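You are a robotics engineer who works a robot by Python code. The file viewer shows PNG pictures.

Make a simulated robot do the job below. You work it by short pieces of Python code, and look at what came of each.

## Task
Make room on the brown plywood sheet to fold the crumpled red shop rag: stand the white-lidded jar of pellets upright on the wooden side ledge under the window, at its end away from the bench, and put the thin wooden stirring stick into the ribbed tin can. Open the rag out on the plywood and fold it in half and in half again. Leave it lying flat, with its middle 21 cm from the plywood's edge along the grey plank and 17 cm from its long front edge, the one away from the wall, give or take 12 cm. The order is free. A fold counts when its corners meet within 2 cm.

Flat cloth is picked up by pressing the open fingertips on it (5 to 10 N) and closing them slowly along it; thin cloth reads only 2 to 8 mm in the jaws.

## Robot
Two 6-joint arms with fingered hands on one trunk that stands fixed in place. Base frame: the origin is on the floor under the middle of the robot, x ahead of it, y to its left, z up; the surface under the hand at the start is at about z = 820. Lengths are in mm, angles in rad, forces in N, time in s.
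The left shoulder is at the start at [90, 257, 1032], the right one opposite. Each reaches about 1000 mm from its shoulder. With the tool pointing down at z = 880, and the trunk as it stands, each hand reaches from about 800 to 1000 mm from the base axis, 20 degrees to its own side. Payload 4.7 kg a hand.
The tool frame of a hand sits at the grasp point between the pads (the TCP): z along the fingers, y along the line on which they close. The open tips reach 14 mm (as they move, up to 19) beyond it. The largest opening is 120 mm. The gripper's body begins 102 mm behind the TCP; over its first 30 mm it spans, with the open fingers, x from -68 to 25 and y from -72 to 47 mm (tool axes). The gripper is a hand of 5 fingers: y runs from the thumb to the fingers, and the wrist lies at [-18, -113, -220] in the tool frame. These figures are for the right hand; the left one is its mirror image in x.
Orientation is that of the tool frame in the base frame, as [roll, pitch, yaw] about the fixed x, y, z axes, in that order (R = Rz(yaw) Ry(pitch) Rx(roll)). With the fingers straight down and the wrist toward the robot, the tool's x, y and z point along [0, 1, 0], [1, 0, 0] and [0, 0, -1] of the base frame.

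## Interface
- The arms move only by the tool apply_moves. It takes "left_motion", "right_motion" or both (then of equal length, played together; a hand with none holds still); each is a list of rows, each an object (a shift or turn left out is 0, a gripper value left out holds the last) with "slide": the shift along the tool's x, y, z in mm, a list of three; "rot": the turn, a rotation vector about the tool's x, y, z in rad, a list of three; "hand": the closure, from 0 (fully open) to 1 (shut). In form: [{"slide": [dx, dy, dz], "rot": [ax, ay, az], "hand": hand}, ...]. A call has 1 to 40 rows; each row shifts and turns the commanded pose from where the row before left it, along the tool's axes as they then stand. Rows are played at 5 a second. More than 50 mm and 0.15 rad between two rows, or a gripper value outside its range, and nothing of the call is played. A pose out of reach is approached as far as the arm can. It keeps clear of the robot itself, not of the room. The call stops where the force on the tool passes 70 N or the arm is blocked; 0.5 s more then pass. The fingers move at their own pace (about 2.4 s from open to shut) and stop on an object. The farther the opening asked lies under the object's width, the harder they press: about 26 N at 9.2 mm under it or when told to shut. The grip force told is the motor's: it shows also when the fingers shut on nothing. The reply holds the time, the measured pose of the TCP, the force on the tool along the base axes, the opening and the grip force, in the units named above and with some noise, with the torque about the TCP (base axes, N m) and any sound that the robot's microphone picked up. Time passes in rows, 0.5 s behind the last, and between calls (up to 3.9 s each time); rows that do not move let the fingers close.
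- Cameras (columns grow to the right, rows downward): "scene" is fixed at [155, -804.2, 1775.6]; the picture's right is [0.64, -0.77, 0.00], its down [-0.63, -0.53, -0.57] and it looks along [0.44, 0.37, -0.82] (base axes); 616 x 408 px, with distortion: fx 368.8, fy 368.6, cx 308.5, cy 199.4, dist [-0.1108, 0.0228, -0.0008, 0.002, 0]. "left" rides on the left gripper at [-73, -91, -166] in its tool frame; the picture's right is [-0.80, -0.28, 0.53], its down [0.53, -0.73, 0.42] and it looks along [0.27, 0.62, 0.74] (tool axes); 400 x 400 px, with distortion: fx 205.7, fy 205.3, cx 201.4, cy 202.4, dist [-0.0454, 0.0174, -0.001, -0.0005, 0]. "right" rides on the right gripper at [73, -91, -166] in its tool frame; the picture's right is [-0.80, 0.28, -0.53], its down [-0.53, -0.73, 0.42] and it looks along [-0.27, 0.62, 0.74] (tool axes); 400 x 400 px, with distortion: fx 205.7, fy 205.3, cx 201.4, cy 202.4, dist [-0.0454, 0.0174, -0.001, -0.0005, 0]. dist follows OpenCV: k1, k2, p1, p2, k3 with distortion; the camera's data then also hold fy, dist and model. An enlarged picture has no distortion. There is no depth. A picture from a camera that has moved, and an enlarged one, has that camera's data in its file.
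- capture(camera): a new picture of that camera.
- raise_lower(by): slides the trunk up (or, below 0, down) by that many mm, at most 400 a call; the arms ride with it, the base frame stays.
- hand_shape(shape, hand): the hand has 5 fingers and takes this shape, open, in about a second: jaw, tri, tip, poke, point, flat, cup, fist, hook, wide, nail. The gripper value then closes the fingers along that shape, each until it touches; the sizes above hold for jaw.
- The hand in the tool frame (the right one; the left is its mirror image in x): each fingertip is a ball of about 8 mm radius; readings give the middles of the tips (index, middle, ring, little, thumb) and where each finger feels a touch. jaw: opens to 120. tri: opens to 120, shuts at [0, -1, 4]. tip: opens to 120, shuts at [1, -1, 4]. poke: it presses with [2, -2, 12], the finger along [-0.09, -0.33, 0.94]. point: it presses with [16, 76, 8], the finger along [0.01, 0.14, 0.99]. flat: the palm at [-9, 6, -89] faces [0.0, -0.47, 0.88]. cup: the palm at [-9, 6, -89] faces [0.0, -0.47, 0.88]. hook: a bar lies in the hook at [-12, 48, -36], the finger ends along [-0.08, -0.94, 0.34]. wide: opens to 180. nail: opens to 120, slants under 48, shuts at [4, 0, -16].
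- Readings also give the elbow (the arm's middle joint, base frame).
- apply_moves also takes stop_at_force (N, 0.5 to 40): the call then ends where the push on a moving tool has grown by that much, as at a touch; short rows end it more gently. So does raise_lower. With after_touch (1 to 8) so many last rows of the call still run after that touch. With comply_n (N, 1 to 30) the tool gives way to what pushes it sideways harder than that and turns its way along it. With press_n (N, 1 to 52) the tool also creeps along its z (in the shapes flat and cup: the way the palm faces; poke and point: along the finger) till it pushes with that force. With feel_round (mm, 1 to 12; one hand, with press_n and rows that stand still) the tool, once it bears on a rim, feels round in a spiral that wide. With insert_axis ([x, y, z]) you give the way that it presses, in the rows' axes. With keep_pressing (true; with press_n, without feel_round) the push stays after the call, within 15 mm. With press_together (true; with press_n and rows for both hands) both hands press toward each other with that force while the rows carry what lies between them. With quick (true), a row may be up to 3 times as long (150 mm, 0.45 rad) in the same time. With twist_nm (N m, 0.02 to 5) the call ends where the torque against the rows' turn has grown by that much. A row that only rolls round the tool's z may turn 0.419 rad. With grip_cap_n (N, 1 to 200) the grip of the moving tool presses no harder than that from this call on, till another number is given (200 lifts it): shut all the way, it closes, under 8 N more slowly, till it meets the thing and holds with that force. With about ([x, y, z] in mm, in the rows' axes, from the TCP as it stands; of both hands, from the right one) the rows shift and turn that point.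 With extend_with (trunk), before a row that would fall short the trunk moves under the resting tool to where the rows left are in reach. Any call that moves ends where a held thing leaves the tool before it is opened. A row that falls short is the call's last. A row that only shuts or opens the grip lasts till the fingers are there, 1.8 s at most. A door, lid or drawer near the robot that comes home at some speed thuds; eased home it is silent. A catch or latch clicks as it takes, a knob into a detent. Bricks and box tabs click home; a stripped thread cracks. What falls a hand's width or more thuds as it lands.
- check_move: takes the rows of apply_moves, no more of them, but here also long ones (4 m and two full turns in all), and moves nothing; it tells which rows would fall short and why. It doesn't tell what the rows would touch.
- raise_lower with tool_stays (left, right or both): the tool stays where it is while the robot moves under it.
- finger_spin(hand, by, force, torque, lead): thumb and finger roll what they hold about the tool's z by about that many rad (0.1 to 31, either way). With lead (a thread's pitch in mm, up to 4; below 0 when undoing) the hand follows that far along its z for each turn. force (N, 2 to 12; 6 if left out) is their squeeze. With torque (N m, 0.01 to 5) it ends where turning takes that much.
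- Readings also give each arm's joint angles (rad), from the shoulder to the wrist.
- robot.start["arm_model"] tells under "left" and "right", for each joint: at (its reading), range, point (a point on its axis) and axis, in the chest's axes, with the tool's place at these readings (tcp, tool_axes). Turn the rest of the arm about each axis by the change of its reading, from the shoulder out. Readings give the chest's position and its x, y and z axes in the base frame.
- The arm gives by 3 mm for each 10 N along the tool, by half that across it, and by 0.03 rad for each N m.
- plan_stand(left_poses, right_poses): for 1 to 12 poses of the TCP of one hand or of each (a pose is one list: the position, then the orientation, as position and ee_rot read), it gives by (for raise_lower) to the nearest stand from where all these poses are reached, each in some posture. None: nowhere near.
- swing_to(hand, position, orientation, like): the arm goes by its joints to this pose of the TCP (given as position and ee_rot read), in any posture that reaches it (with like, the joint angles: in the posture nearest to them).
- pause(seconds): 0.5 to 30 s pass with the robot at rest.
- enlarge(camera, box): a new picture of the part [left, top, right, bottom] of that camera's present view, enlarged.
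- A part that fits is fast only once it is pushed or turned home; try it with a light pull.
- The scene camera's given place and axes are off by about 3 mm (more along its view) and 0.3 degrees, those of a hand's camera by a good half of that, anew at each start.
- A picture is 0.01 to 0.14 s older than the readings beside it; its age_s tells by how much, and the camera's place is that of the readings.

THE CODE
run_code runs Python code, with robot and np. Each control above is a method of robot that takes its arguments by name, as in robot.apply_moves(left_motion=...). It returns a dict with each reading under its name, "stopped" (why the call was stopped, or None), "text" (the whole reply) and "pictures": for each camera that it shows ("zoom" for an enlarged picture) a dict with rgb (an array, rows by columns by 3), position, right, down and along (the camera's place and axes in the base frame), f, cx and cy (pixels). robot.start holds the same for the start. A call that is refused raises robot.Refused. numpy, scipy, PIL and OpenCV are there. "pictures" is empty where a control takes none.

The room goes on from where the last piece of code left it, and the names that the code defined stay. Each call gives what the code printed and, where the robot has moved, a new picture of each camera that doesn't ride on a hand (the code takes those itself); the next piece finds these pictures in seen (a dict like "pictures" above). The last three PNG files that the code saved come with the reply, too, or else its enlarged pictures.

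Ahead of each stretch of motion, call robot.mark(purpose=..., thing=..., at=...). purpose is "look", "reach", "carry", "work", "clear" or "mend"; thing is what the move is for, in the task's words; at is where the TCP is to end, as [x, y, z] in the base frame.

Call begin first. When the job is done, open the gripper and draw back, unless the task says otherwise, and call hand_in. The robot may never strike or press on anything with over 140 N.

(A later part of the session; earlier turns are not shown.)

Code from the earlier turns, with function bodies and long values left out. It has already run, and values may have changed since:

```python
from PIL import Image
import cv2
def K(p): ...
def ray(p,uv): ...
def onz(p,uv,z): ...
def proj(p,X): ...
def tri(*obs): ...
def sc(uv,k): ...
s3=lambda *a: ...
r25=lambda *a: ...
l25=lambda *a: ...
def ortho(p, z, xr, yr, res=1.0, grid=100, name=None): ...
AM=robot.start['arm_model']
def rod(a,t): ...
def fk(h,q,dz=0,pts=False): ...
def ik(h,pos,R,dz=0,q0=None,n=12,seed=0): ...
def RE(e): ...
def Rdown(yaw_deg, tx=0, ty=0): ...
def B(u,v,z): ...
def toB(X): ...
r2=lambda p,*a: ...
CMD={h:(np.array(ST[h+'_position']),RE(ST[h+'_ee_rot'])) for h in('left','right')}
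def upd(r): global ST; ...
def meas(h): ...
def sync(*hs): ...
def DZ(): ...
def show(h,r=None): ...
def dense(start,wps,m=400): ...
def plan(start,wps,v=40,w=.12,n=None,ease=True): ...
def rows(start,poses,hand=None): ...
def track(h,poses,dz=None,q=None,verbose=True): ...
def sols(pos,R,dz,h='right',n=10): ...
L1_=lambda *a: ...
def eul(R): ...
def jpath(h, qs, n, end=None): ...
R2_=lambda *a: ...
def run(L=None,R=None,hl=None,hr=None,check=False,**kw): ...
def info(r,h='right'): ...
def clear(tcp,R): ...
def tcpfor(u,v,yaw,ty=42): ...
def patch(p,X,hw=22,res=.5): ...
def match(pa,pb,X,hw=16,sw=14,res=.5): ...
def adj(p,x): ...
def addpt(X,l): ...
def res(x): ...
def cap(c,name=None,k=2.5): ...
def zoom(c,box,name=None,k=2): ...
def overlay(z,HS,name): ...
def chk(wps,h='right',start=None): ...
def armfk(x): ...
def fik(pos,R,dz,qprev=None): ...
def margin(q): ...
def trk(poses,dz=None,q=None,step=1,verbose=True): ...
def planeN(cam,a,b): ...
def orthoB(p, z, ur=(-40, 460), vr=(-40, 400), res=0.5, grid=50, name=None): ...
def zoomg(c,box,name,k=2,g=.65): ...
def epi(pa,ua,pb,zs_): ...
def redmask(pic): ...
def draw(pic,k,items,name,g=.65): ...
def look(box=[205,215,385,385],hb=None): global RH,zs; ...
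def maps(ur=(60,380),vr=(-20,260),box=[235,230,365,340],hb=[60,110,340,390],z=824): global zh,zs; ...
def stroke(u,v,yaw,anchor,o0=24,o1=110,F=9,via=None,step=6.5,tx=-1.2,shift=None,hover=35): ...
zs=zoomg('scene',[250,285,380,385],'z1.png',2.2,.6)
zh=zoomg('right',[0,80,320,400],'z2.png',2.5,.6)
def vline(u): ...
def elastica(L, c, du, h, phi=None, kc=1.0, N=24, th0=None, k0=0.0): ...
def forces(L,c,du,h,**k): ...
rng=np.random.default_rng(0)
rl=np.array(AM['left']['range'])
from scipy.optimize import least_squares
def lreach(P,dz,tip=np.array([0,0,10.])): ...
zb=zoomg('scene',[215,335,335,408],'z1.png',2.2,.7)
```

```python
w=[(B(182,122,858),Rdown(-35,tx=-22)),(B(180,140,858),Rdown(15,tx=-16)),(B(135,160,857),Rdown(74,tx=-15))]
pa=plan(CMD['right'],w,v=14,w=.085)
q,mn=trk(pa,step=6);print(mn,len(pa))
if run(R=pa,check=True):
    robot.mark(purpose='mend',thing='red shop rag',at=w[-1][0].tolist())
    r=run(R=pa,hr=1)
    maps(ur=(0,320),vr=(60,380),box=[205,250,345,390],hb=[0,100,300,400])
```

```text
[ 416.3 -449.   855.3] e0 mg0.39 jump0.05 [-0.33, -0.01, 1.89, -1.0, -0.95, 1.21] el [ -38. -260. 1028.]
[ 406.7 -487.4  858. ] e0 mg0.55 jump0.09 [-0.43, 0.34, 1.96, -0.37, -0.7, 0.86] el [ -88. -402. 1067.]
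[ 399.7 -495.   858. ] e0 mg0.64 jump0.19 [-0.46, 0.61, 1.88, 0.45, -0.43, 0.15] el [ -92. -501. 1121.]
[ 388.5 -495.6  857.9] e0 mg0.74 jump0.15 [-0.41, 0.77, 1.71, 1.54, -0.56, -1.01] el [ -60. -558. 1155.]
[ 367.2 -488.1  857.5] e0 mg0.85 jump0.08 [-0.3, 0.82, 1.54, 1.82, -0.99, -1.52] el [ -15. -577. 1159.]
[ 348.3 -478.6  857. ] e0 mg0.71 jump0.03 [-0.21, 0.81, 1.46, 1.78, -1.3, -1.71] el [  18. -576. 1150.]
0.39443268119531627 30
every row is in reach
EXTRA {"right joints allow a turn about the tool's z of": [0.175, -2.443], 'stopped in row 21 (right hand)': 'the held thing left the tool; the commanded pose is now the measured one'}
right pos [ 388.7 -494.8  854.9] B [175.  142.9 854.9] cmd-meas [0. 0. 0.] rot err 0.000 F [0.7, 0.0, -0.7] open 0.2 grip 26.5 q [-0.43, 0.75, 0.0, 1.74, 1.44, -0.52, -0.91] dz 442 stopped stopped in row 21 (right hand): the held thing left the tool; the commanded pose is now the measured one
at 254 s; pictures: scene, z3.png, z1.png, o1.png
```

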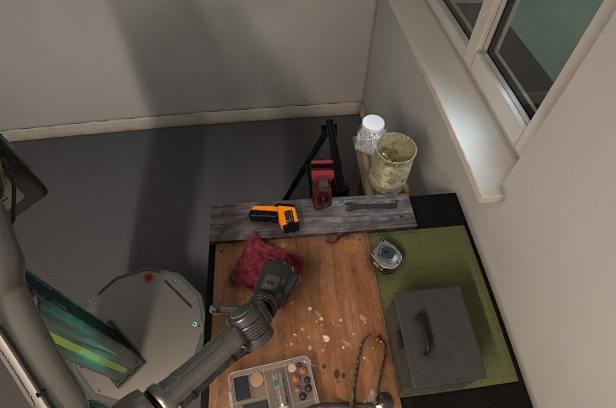

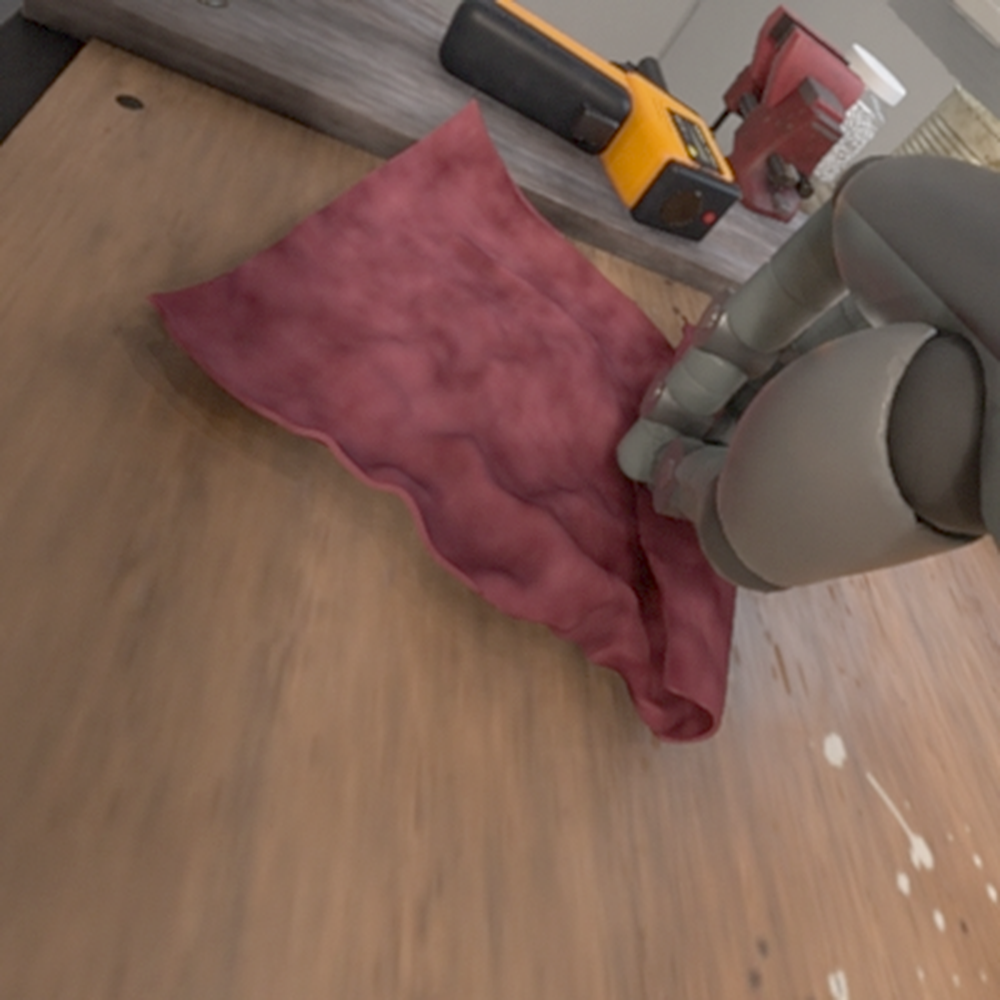

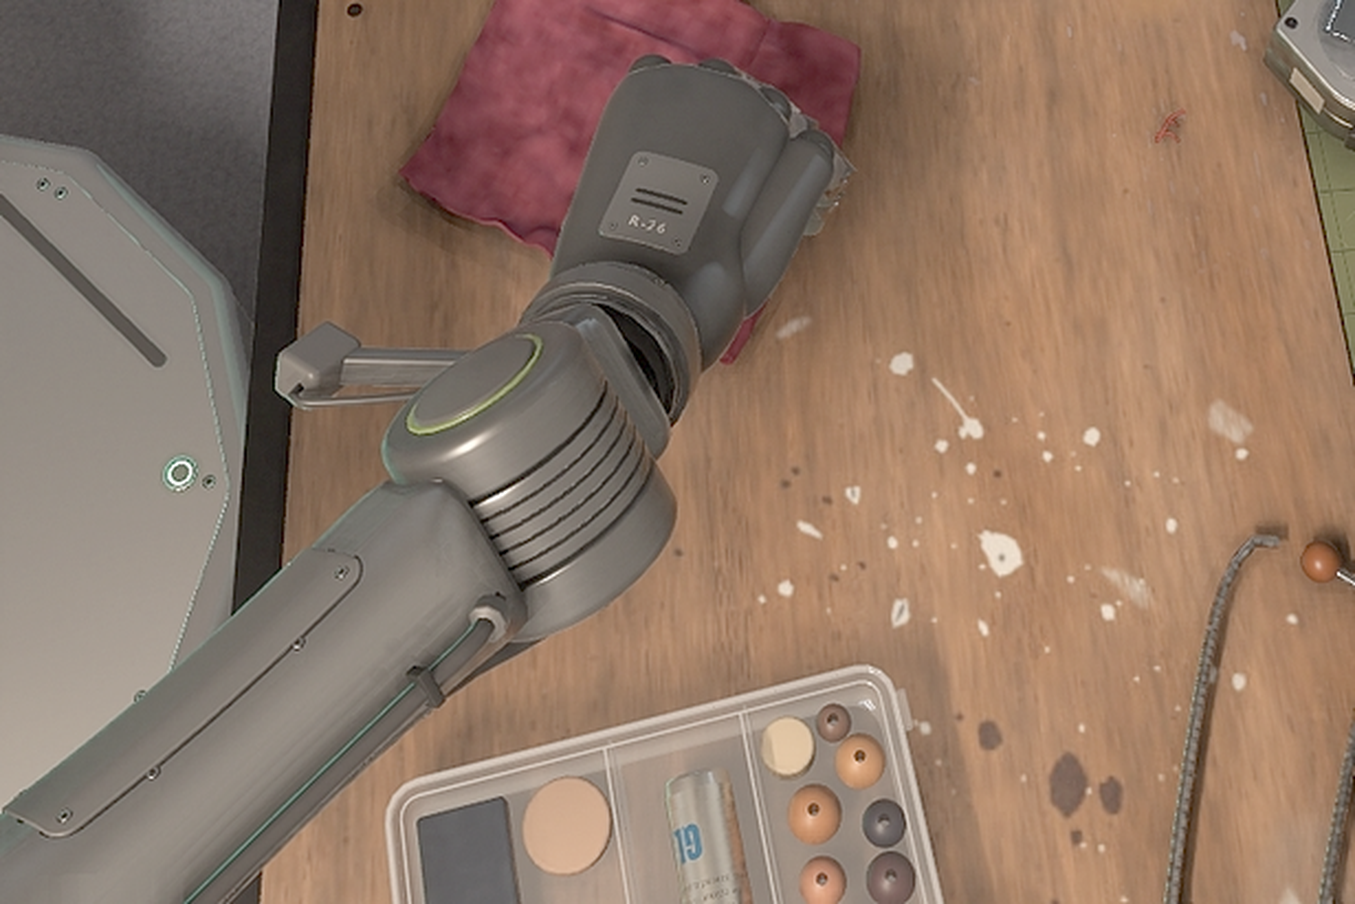

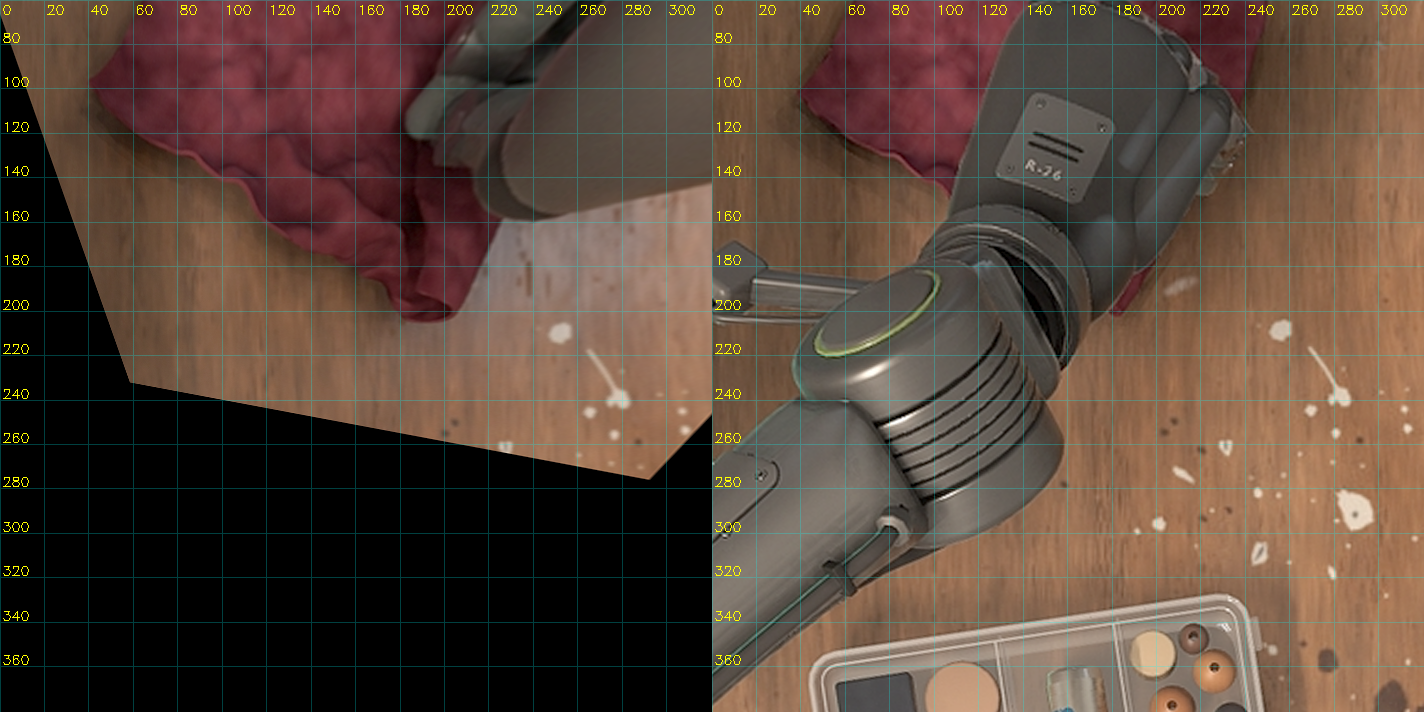

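```python
import time
def sim2d(L,c,ly,mu,path,T,X0=None,thp=None,N=17,dt=4e-4,clamp=None,rel=None,snaps=(),pin0=None):
    # batch elasto-plastic strip; node N-1 is the pinch. path(t)->(B,2). My=ly^2/2
    c,ly,mu=[np.atleast_1d(np.array(a,float)) for a in(c,ly,mu)];Bn=max(len(c),len(ly),len(mu),np.atleast_2d(path(0)).shape[0])
    c,ly,mu=[np.broadcast_to(a,(Bn,))[:,None] for a in(c,ly,mu)]
    ds=L/(N-1);m=np.full(N,ds/9810);m[0]=m[-1]=m[0]/2*1.4;wt=np.full(N,ds);wt[0]=wt[-1]=ds/2
    Z=np.broadcast_to(X0,(Bn,N)).astype(complex).copy();V=np.zeros_like(Z);thp=np.zeros((Bn,N-2)) if thp is None else np.broadcast_to(thp,(Bn,N-2)).copy()
    kb=c**3/ds;My=ly**2/2;ks=15000/ds;out={};snaps=list(snaps)
    for it in range(int(T/dt)+1):
        t=it*dt;e=Z[:,1:]-Z[:,:-1];l=np.abs(e);u=e/l;dv=(V[:,1:]-V[:,:-1])*u.conj()
        f=(ks*(l-ds)+.25*dv.real)*u
        th=np.angle(u[:,1:]*u[:,:-1].conj());M=kb*(th-thp);Mc=np.clip(M,-My,My);thp+=(M-Mc)/kb
        om=dv.imag/l;Mc=Mc+(om[:,1:]-om[:,:-1])*12
        tq=np.zeros_like(l);tq[:,1:]-=Mc;tq[:,:-1]+=Mc
        g=1j*u*tq/l-f
        F=np.zeros_like(Z);F[:,1:]+=g;F[:,:-1]-=g;F-=1j*wt
        V+=dt*F/m;V*=1-4*dt
        pen=np.maximum(0,-(Z.imag/dt+V.imag));vx=V.real;V=vx-np.sign(vx)*np.minimum(np.abs(vx),mu*pen)+1j*(V.imag+pen)
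        if rel is None or t<rel:
            p=np.atleast_2d(path(t));V[:,-1]=(p[:,0]+1j*p[:,1]-Z[:,-1])/dt
        Z+=dt*V
        if snaps and t>=snaps[0]: out[snaps.pop(0)]=(Z.copy(),thp.copy())
    out['end']=(Z,thp);return out
def pw(ts,ps):
    ps=np.array(ps,float);return lambda t:np.stack([np.interp(t,ts,ps[:,0]),np.interp(t,ts,ps[:,1])],-1)
G=np.array([(c,ly,mu) for c in(35,50,65,85) for ly in(30,45,60,80,110) for mu in(.2,.35,.5,.8)])
pth=pw([0,.2,.5,.9,1.3,1.7,1.9,2.3,2.6,3.0,3.2],[(236,0),(233,8),(223,26),(193,62),(153,90),(107,96),(107,96),(98,60),(78,36),(39,29),(39,29)])
pth=pw([0,.2,.5,.9,1.3,1.7,1.9,2.3,2.6,3.0,3.2],[(236,0),(233,8),(223,26),(193,62),(153,90),(107,96),(107,96),(98,60),(78,36),(39,29),(39,29)])
t0=time.time();o=sim2d(236,G[:,0],G[:,1],G[:,2],pth,3.8,X0=np.linspace(0,236,17),rel=3.2,snaps=[1.89,3.19]);print(time.time()-t0)
Z1=o[1.89][0];Z2=o[3.19][0];Z3=o['end'][0]
feat=np.c_[(Z1[:,-1]-Z1[:,0]).real,Z1.real.max(1)-Z1[:,-1].real,(Z2[:,-1]-Z2[:,0]).real,Z2.real.max(1)-Z2[:,-1].real,Z3[:,-1].imag,Z3.real.max(1)-Z3[:,-1].real]
err=np.abs((feat-[147,13,108,52,12,42])/[8,5,10,8,10,10]).sum(1)
for i in np.argsort(err)[:14]: print(G[i],feat[i].round(),err[i].round(1))
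```

```text
3.309868097305298
[85.  60.   0.2] [136.  19. 110.  59.  28.  59.] 7.0
[ 85.  110.    0.5] [146.   5. 101.  59.  45.  54.] 7.9
[85.  80.   0.2] [161.   0. 119.  56.  36.  51.] 9.2
[65.  60.   0.2] [128.  22. 100.  59.  29.  59.] 9.2
[65.  80.   0.2] [158.   0. 117.  56.  41.  51.] 9.3
[65.  45.   0.2] [122.  24.  91.  61.   0.  58.] 11.1
[50.  60.   0.2] [126.  23.  87.  65.   0.  64.] 11.8
[50.  80.   0.2] [149.  10. 134.  43.  51.   0.] 12.5
[85.  60.   0.3] [118.  31.  85.  60.   0.  54.] 13.0
[85.  45.   0.2] [118.  28.  91.  66.  -0.  68.] 13.8
[65.  80.   0.3] [125.  25.  83.  68.  33.  66.] 14.1
[85.  80.   0.3] [125.  26.  88.  71.  30.  71.] 14.5
[ 65.  110.    0.3] [136.  18.  94.  64.  70.   0.] 15.3
[65.  60.   0.3] [116.  29.  71.  66.   0.  59.] 15.5
at 254 s; pictures: none, as the robot has not moved
```

```python
rng=np.random.default_rng(1);n=500
G=np.c_[rng.uniform(45,110,n),rng.uniform(45,130,n),rng.uniform(.12,.7,n)]
o=sim2d(236,G[:,0],G[:,1],G[:,2],pth,3.8,X0=np.linspace(0,236,17),rel=3.2,snaps=[1.89,3.19],dt=3e-4)
Z1=o[1.89][0];Z2=o[3.19][0];Z3=o['end'][0]
feat=np.c_[(Z1[:,-1]-Z1[:,0]).real,Z1.real.max(1)-Z1[:,-1].real,(Z2[:,-1]-Z2[:,0]).real,Z2.real.max(1)-Z2[:,-1].real,Z3[:,-1].imag,Z3.real.max(1)-Z3[:,-1].real]
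err=np.abs((feat-[147,13,108,52,14,42])/[8,5,10,8,10,10]).sum(1);err[np.isnan(err)]=99
ii=np.argsort(err)[:12]
for i in ii: print(G[i].round(2),feat[i].round(),err[i].round(1))
Gb=G[ii]
def drawsim(rowsZ,name,sc_=.62):
    W=230;H=190;im=np.full((H*len(rowsZ),W*6,3),255,np.uint8)
    for r_,Zs in enumerate(rowsZ):
        for c_,Zb in enumerate(Zs[:6]):
            for k,z in enumerate(Zb):
                P=np.c_[z.real*sc_+70+c_*W,(r_+1)*H-15-z.imag*sc_].astype(np.int32)
                cv2.polylines(im,[P],False,tuple(int(x) for x in np.random.default_rng(k).integers(0,200,3)),1,cv2.LINE_AA)
            cv2.line(im,(c_*W+70,(r_+1)*H-15),(c_*W+70,(r_+1)*H-5),(0,0,0),1)
    Image.fromarray(im).save(name)
rows_=[]
for H,xh,xl in ((215,30,10),(195,20,10),(170,20,10),(215,60,10)):
    p=pw([0,.5,1.5,2.2,2.6,3.6,4.4,5],[(236,0),(222,50),(130,170*H/215),(xh,H),(xh,H),((xh+xl)/2,110),(xl,40),(xl,14)])
    o=sim2d(236,Gb[:,0],Gb[:,1],Gb[:,2],p,5.2,X0=np.linspace(0,236,17),snaps=[1.5,2.59,3.1,3.6,4.4,5.1],dt=3e-4)
    Z=o['end'][0];print(H,xh,(Z[:,-1]-Z[:,0]).real.round(),Z[:,0].real.round())
    rows_.append([o[k][0] for k in o if k!='end'])
drawsim(rows_,'s.png')
```

```text
[86.7 56.3  0.1] [145.  13. 117.  57.   0.  58.] 4.7
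[53.2 47.9  0.1] [143.  13. 121.  54.   0.  56.] 4.9
[68.2 63.   0.2] [145.  12. 116.  57.  31.  56.] 5.1
[97.7 64.2  0.2] [144.  14. 116.  57.  29.  57.] 5.1
[91.1 66.5  0.2] [142.  14. 115.  57.  30.  57.] 5.3
[76.5 56.7  0.1] [150.   9. 120.  55.   0.  58.] 5.7
[77.4 82.3  0.2] [148.   2. 109.  46.  37.  45.] 5.8
[80.2 95.8  0.3] [149.   3. 106.  48.  38.  46.] 5.9
[ 51.  127.7   0.2] [143.  14. 109.  51.   0.   0.] 6.4
[51.4 61.5  0.1] [151.   4. 113.  55.  40.  51.] 6.6
[55.5 72.1  0.2] [148.   5. 108.  58.  45.  53.] 6.8
[72.4 73.6  0.2] [152.   4. 109.  58.  40.  53.] 6.9
215 30 [ 83.  83.  84.  62.  79.  88.  83.   2. 136.  87.  99.  70.] [ -73.  -73.  -74.  -52.  -69.  -78.  -73.    8. -126.  -77.  -89.  -60.]
195 20 [ 84.  90.  85.  81.  83. 112.  99.  41. 143.  89. 103.  77.] [ -74.  -80.  -75.  -71.  -73. -102.  -89.  -31. -133.  -79.  -93.  -67.]
170 20 [ 71.  89.  77.  75.  78.  88. 110.  67. 145. 127. 101.  84.] [ -61.  -79.  -67.  -65.  -68.  -78. -100.  -57. -135. -117.  -91.  -74.]
215 60 [ 61.  78.  65.  43.  64.  80.  54.  19. 117.  86.  81.  56.] [ -51.  -68.  -55.  -33.  -54.  -70.  -44.   -9. -107.  -76.  -71.  -46.]
at 254 s; pictures: s.png
```

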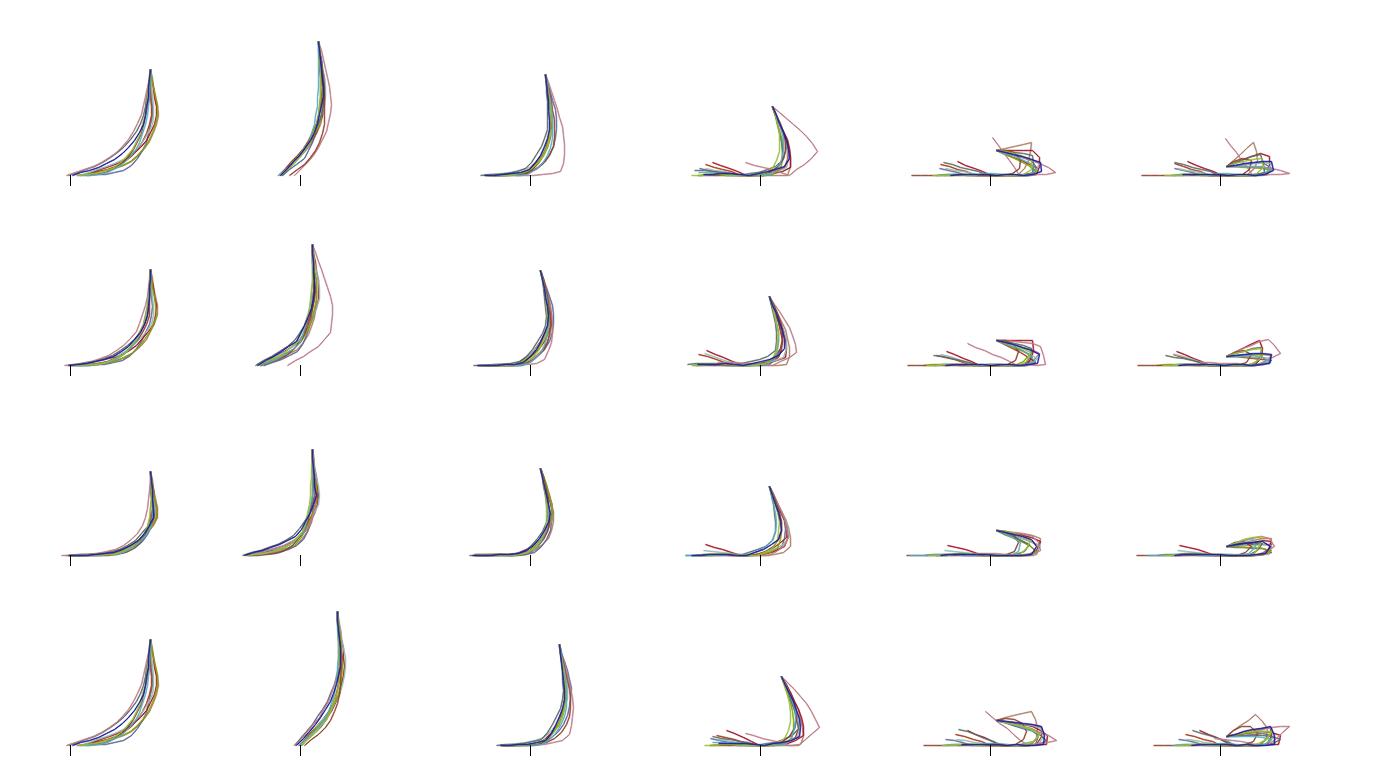

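```python
p0,R0=CMD['right']
Ph=B(205,122,905);Rh=Rdown(-72)
pa=plan(CMD['right'],[(p0+[0,0,30],Rdown(18,tx=-10)),(Ph,Rh)],v=24,w=.13)
q,mn=trk(pa,step=4);print(mn,len(pa))
if run(R=pa,check=True):
    robot.mark(purpose='mend',thing='red shop rag',at=Ph.tolist())
    n=len(pa);r=run(R=pa,hr=[1,1]+list(np.linspace(1,0,n-2)))
    r=upd(robot.hand_shape(shape='tip',hand='right'));info(r)
    maps(ur=(0,320),vr=(-60,240),box=[205,215,335,325],hb=[0,100,300,400])
```

```text
[ 388.7 -494.8  862.9] e0 mg0.73 jump0.11 [-0.42, 0.76, 1.76, 1.36, -0.53, -0.8] el [ -66. -554. 1156.]
[ 390.4 -495.1  893.7] e0 mg0.51 jump0.22 [-0.44, 0.73, 2.0, 0.53, -0.7, 0.26] el [ -75. -545. 1151.]
[ 398.9 -496.6  901.6] e0 mg0.41 jump0.11 [-0.36, 0.59, 2.11, 0.1, -1.1, 0.79] el [ -53. -498. 1104.]
[ 414.2 -499.3  904.7] e0 mg0.42 jump0.10 [-0.2, 0.45, 2.09, -0.14, -1.53, 1.1] el [  12. -450. 1062.]
[ 424.7 -501.2  905. ] e0 mg0.28 jump0.03 [-0.1, 0.4, 2.03, -0.22, -1.73, 1.25] el [  56. -434. 1050.]
0.27550849857029935 16
every row is in reach
EXTRA {"right joints allow a turn about the tool's z of": [0.349, -3.316]}
right pos [ 425.1 -501.1  905.6] B [205.2 121.6 905.6] cmd-meas [-0.4 -0.1 -0.6] rot err 0.007 F [-0.3, 0.6, 0.5] open 74.7 grip 0.1 q [-0.11, 0.4, 0.0, 2.05, -0.23, -1.75, 1.25] dz 441 stopped None
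['right_ft_torque: [0.01, 0.0, 0.0]', 'right_fingertips: [[0.5, 68.7, 2.7], [-10.7, -4.2, -51.2], [-29.9, -8.6, -62.3], [-43.6, -9.9, -67.0], [0.3, -69.7, 1.8]]']
at 259 s; pictures: scene, z3.png, z1.png, o1.png
```

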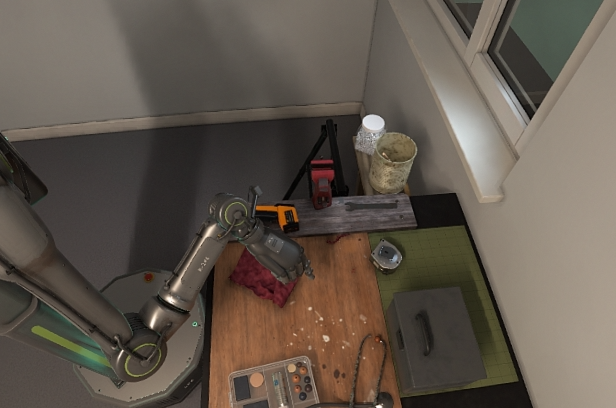

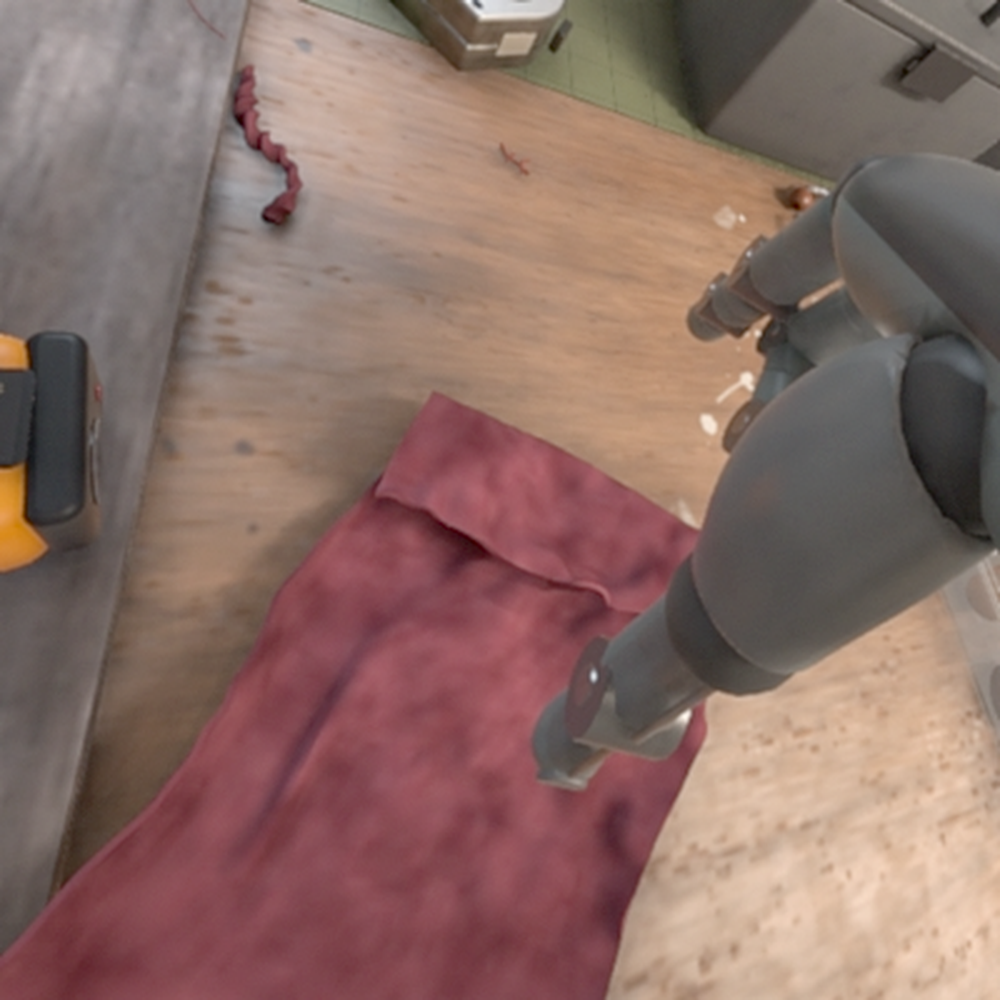

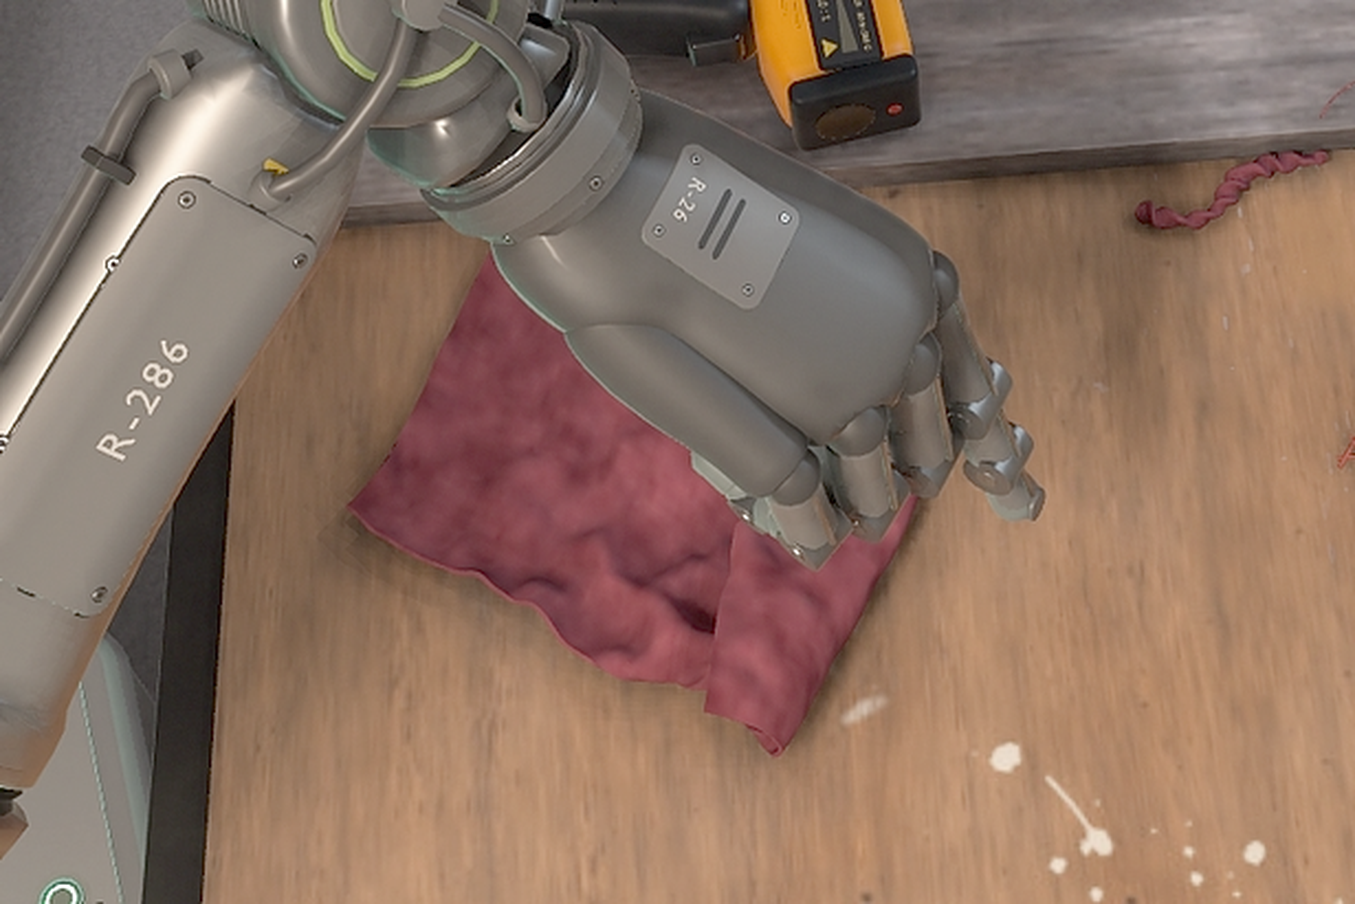

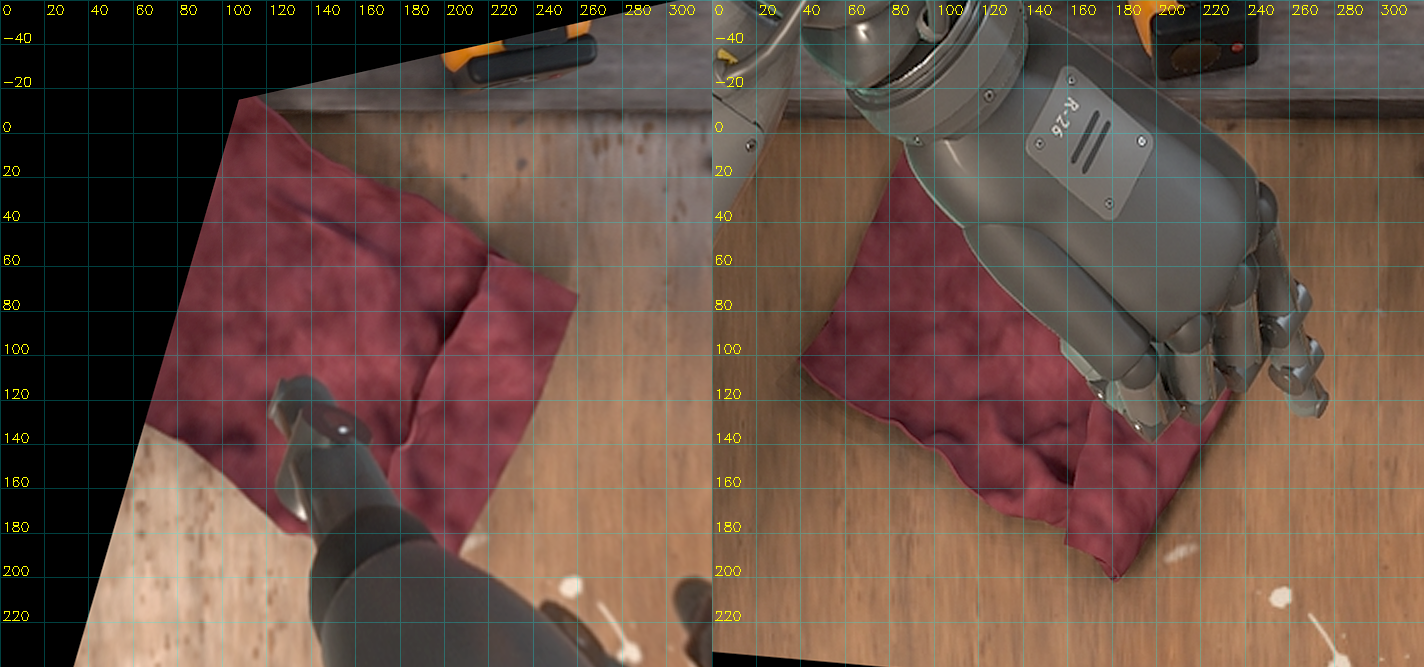

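```python
zf=zoom('right',[105,205,215,315]);k=1000/zf['rgb'].shape[1]
im=np.array(Image.fromarray((255*(zf['rgb']/255.)**.6).astype(np.uint8)).resize((1000,1000),Image.LANCZOS))
for uv in ((737,520),(730,570),(716,628)):
    for z in range(822,852,4):
        X=onz(zs,np.array(uv)/2.2,z);p=(proj(zf,X)[0]*k).astype(int)
        cv2.circle(im,tuple(p),2,(0,255,255),-1);cv2.putText(im,str(z-820),(p[0]+4,p[1]),0,.35,(255,255,0),1)
Image.fromarray(im).save('z3.png')
for z in(826,836): print([toB(onz(zh,np.array(uv)/2.5,z)).round().tolist() for uv in((378,492),(470,540),(540,578),(605,598),(435,393),(560,455),(695,530))])
```

```text
[[220.0, 55.0, 826.0], [203.0, 87.0, 826.0], [189.0, 113.0, 826.0], [180.0, 140.0, 826.0], [258.0, 73.0, 826.0], [236.0, 124.0, 826.0], [205.0, 186.0, 826.0]]
[[217.0, 53.0, 836.0], [201.0, 84.0, 836.0], [187.0, 109.0, 836.0], [179.0, 134.0, 836.0], [254.0, 71.0, 836.0], [233.0, 119.0, 836.0], [203.0, 179.0, 836.0]]
at 259 s; pictures: z3.png
```

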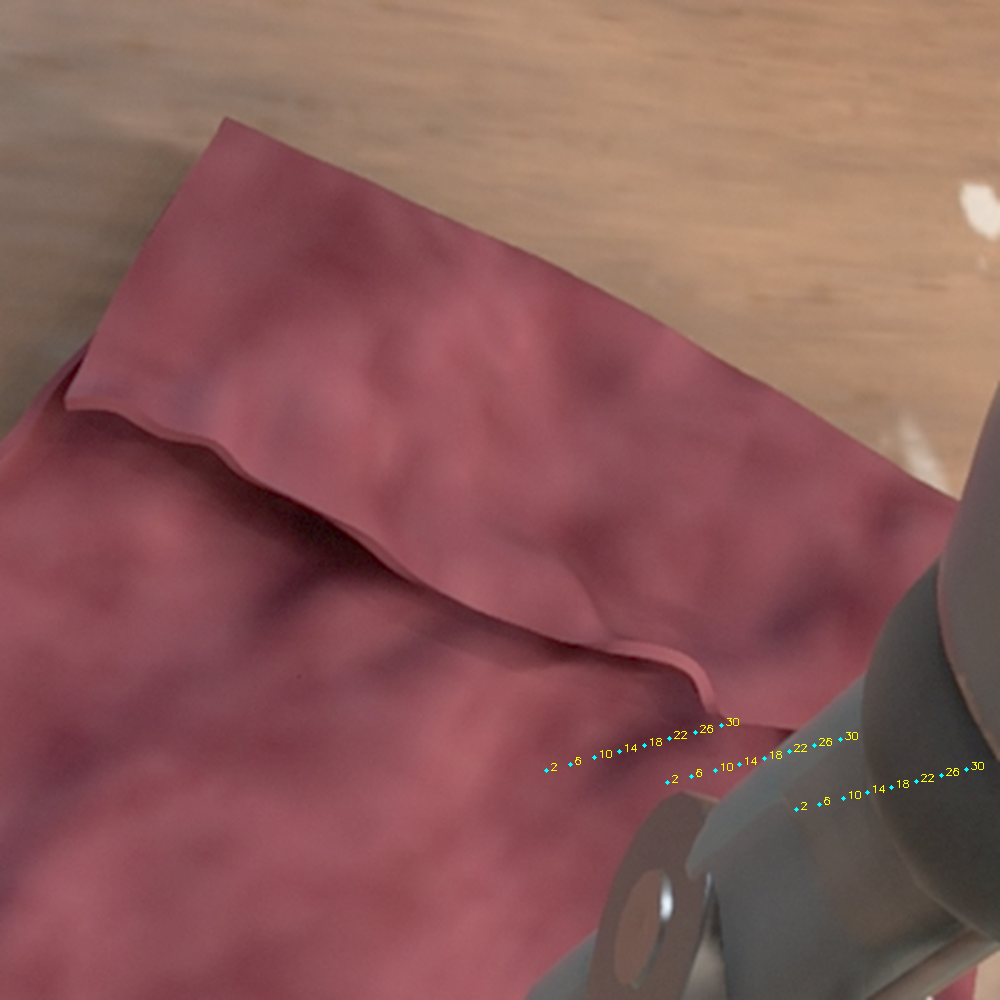

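```python
Lr=181;N=14;ds=Lr/(N-1)
ang=np.zeros(N-1);ang[-2]=.35;ang[-1]=1.2
X0=np.r_[0,np.cumsum(np.exp(1j*ang))*ds];thp0=np.diff(ang);x0,h0=X0[-1].real,X0[-1].imag;print(x0,h0)
rows_=[]
for H,xh,xl in ((70,120,50),(90,100,50),(110,75,50),(130,55,50),(110,75,10)):
    p=pw([0,.5,1.5,1.8,2.6,3.3,3.8],[(x0,h0),(x0-12,45),(xh,H),(xh,H),((xh+xl)/2,H*.55),(xl+3,25),(xl,10)])
    o=sim2d(Lr,Gb[:,0],Gb[:,1],Gb[:,2],p,4,X0=X0,thp=thp0,N=N,snaps=[.5,1.79,2.2,2.6,3.3,3.9],dt=3e-4)
    Z=o['end'][0];print(H,xh,xl,(Z[:,-1]-Z[:,0]).real.round(),Z[:,0].real.round())
    rows_.append([o[k][0] for k in o if k!='end'])
drawsim(rows_,'s.png',.8)
```

```text
171.27793958351182 17.75104443919267
70 120 50 [177. 177. 177. 176. 176. 177. 176. 176. 176. 177. 176. 177.] [-127. -127. -127. -126. -126. -127. -126. -126. -126. -127. -126. -127.]
90 100 50 [177. 177. 177. 176. 177. 177. 176. 176. 176. 177. 176. 176.] [-127. -127. -127. -126. -127. -127. -126. -126. -126. -127. -126. -126.]
110 75 50 [177. 177. 177. 176. 177. 177. 176. 176. 176. 177. 177. 176.] [-127. -127. -127. -126. -127. -127. -126. -126. -126. -127. -127. -126.]
130 55 50 [177. 178. 177. 176. 176. 177. 176. 176. 176. 177. 177. 176.] [-127. -128. -127. -126. -126. -127. -126. -126. -126. -127. -127. -126.]
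110 75 10 [177. 177. 177. 176. 176. 177. 176. 176. 177. 177. 176. 176.] [-167. -167. -167. -166. -166. -167. -166. -166. -167. -167. -166. -166.]
at 259 s; pictures: s.png
```

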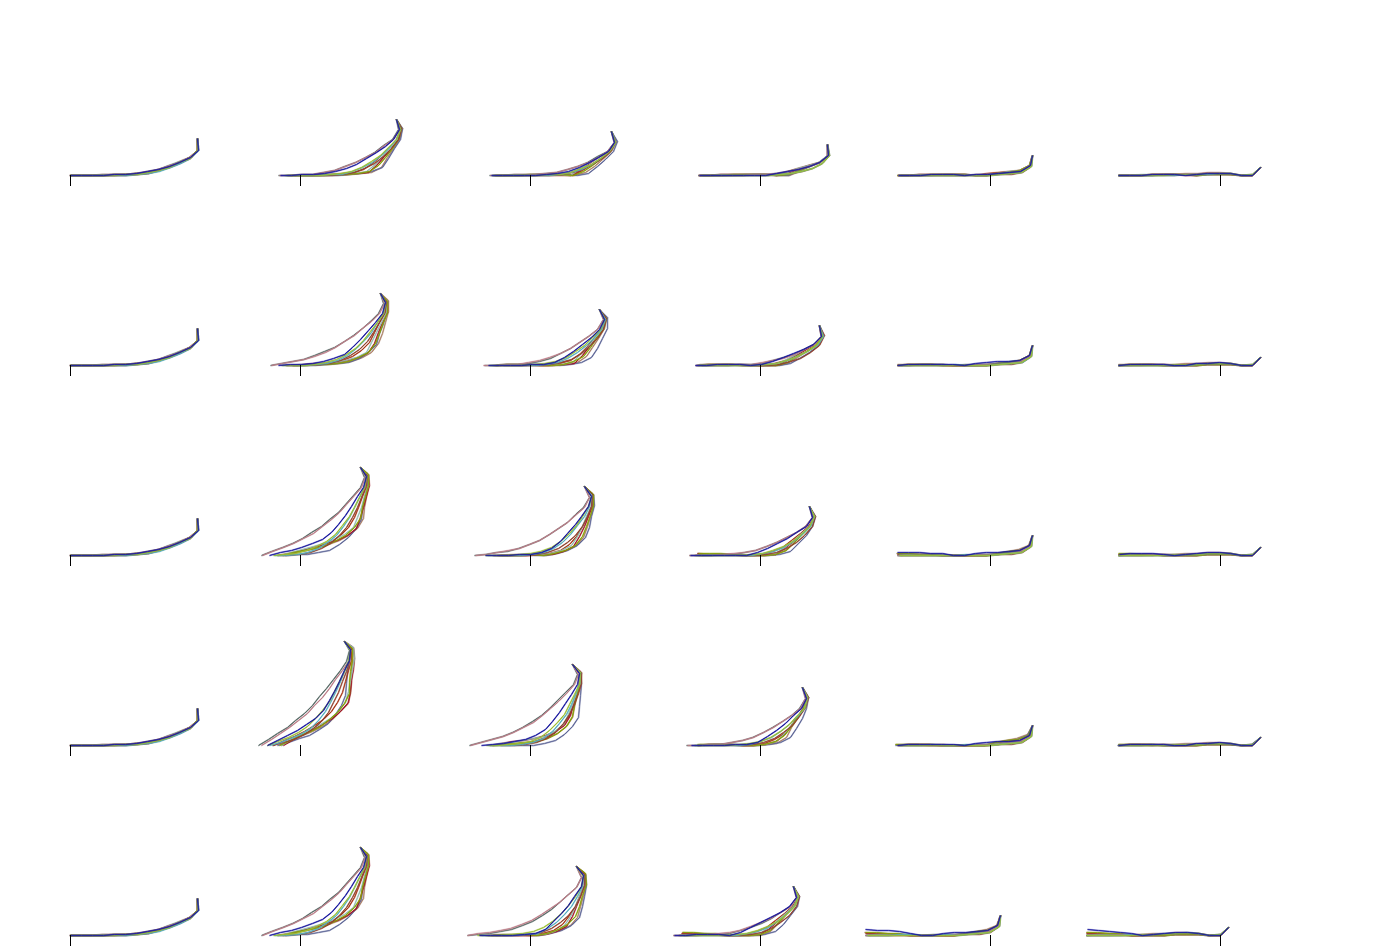

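```python
yaw=-76;R=Rdown(yaw,tx=-1);yh=R[:,1]*[1,1,0];E0=B(187,118,841)
P=E0+yh*23
pa=plan(CMD['right'],[(P+[0,0,28],R),(P,R)],v=15);n=len(pa)
os_=np.linspace(56,0,10)[1:]
pb=[(P+yh*min(22,(56-o)/2*.85),R) for o in os_]+[(P+yh*22,R)]*3
hs=list(np.linspace(.1,1-56/120,4))+[1-56/120]*(n-4)+list(1-os_/120)+[1]*3
if run(R=pa+pb,check=True):
    robot.mark(purpose='reach',thing='red shop rag',at=pb[-1][0].tolist())
    r=run(R=pa+pb,hr=hs);info(r)
    maps(ur=(0,320),vr=(-60,240),box=[205,215,335,325],hb=[0,100,300,400])
```

```text
every row is in reach
EXTRA {'left_mean force': [0.3, -0.3, 0.05], 'right_mean force': [-0.22, 0.12, 0.28], "right joints allow a turn about the tool's z of": [0.698, -3.665]}
right pos [ 427.2 -529.5  841.5] B [226.8 140.2 841.5] cmd-meas [-1.5  0.2 -0.5] rot err 0.002 F [0.1, 1.0, 0.3] open 5.3 grip 25.7 q [-0.12, 0.38, 0.0, 1.84, -0.27, -1.57, 1.35] dz 441 stopped None
['right_ft_torque: [0.0, -0.02, 0.01]', 'right_fingertips: [[2.4, 6.2, 4.7], [-10.4, -2.4, -70.0], [-30.3, -6.1, -78.4], [-44.3, -7.1, -84.1], [1.4, -9.5, 2.0]]']
at 264 s; pictures: scene, z3.png, z1.png, o1.png
```

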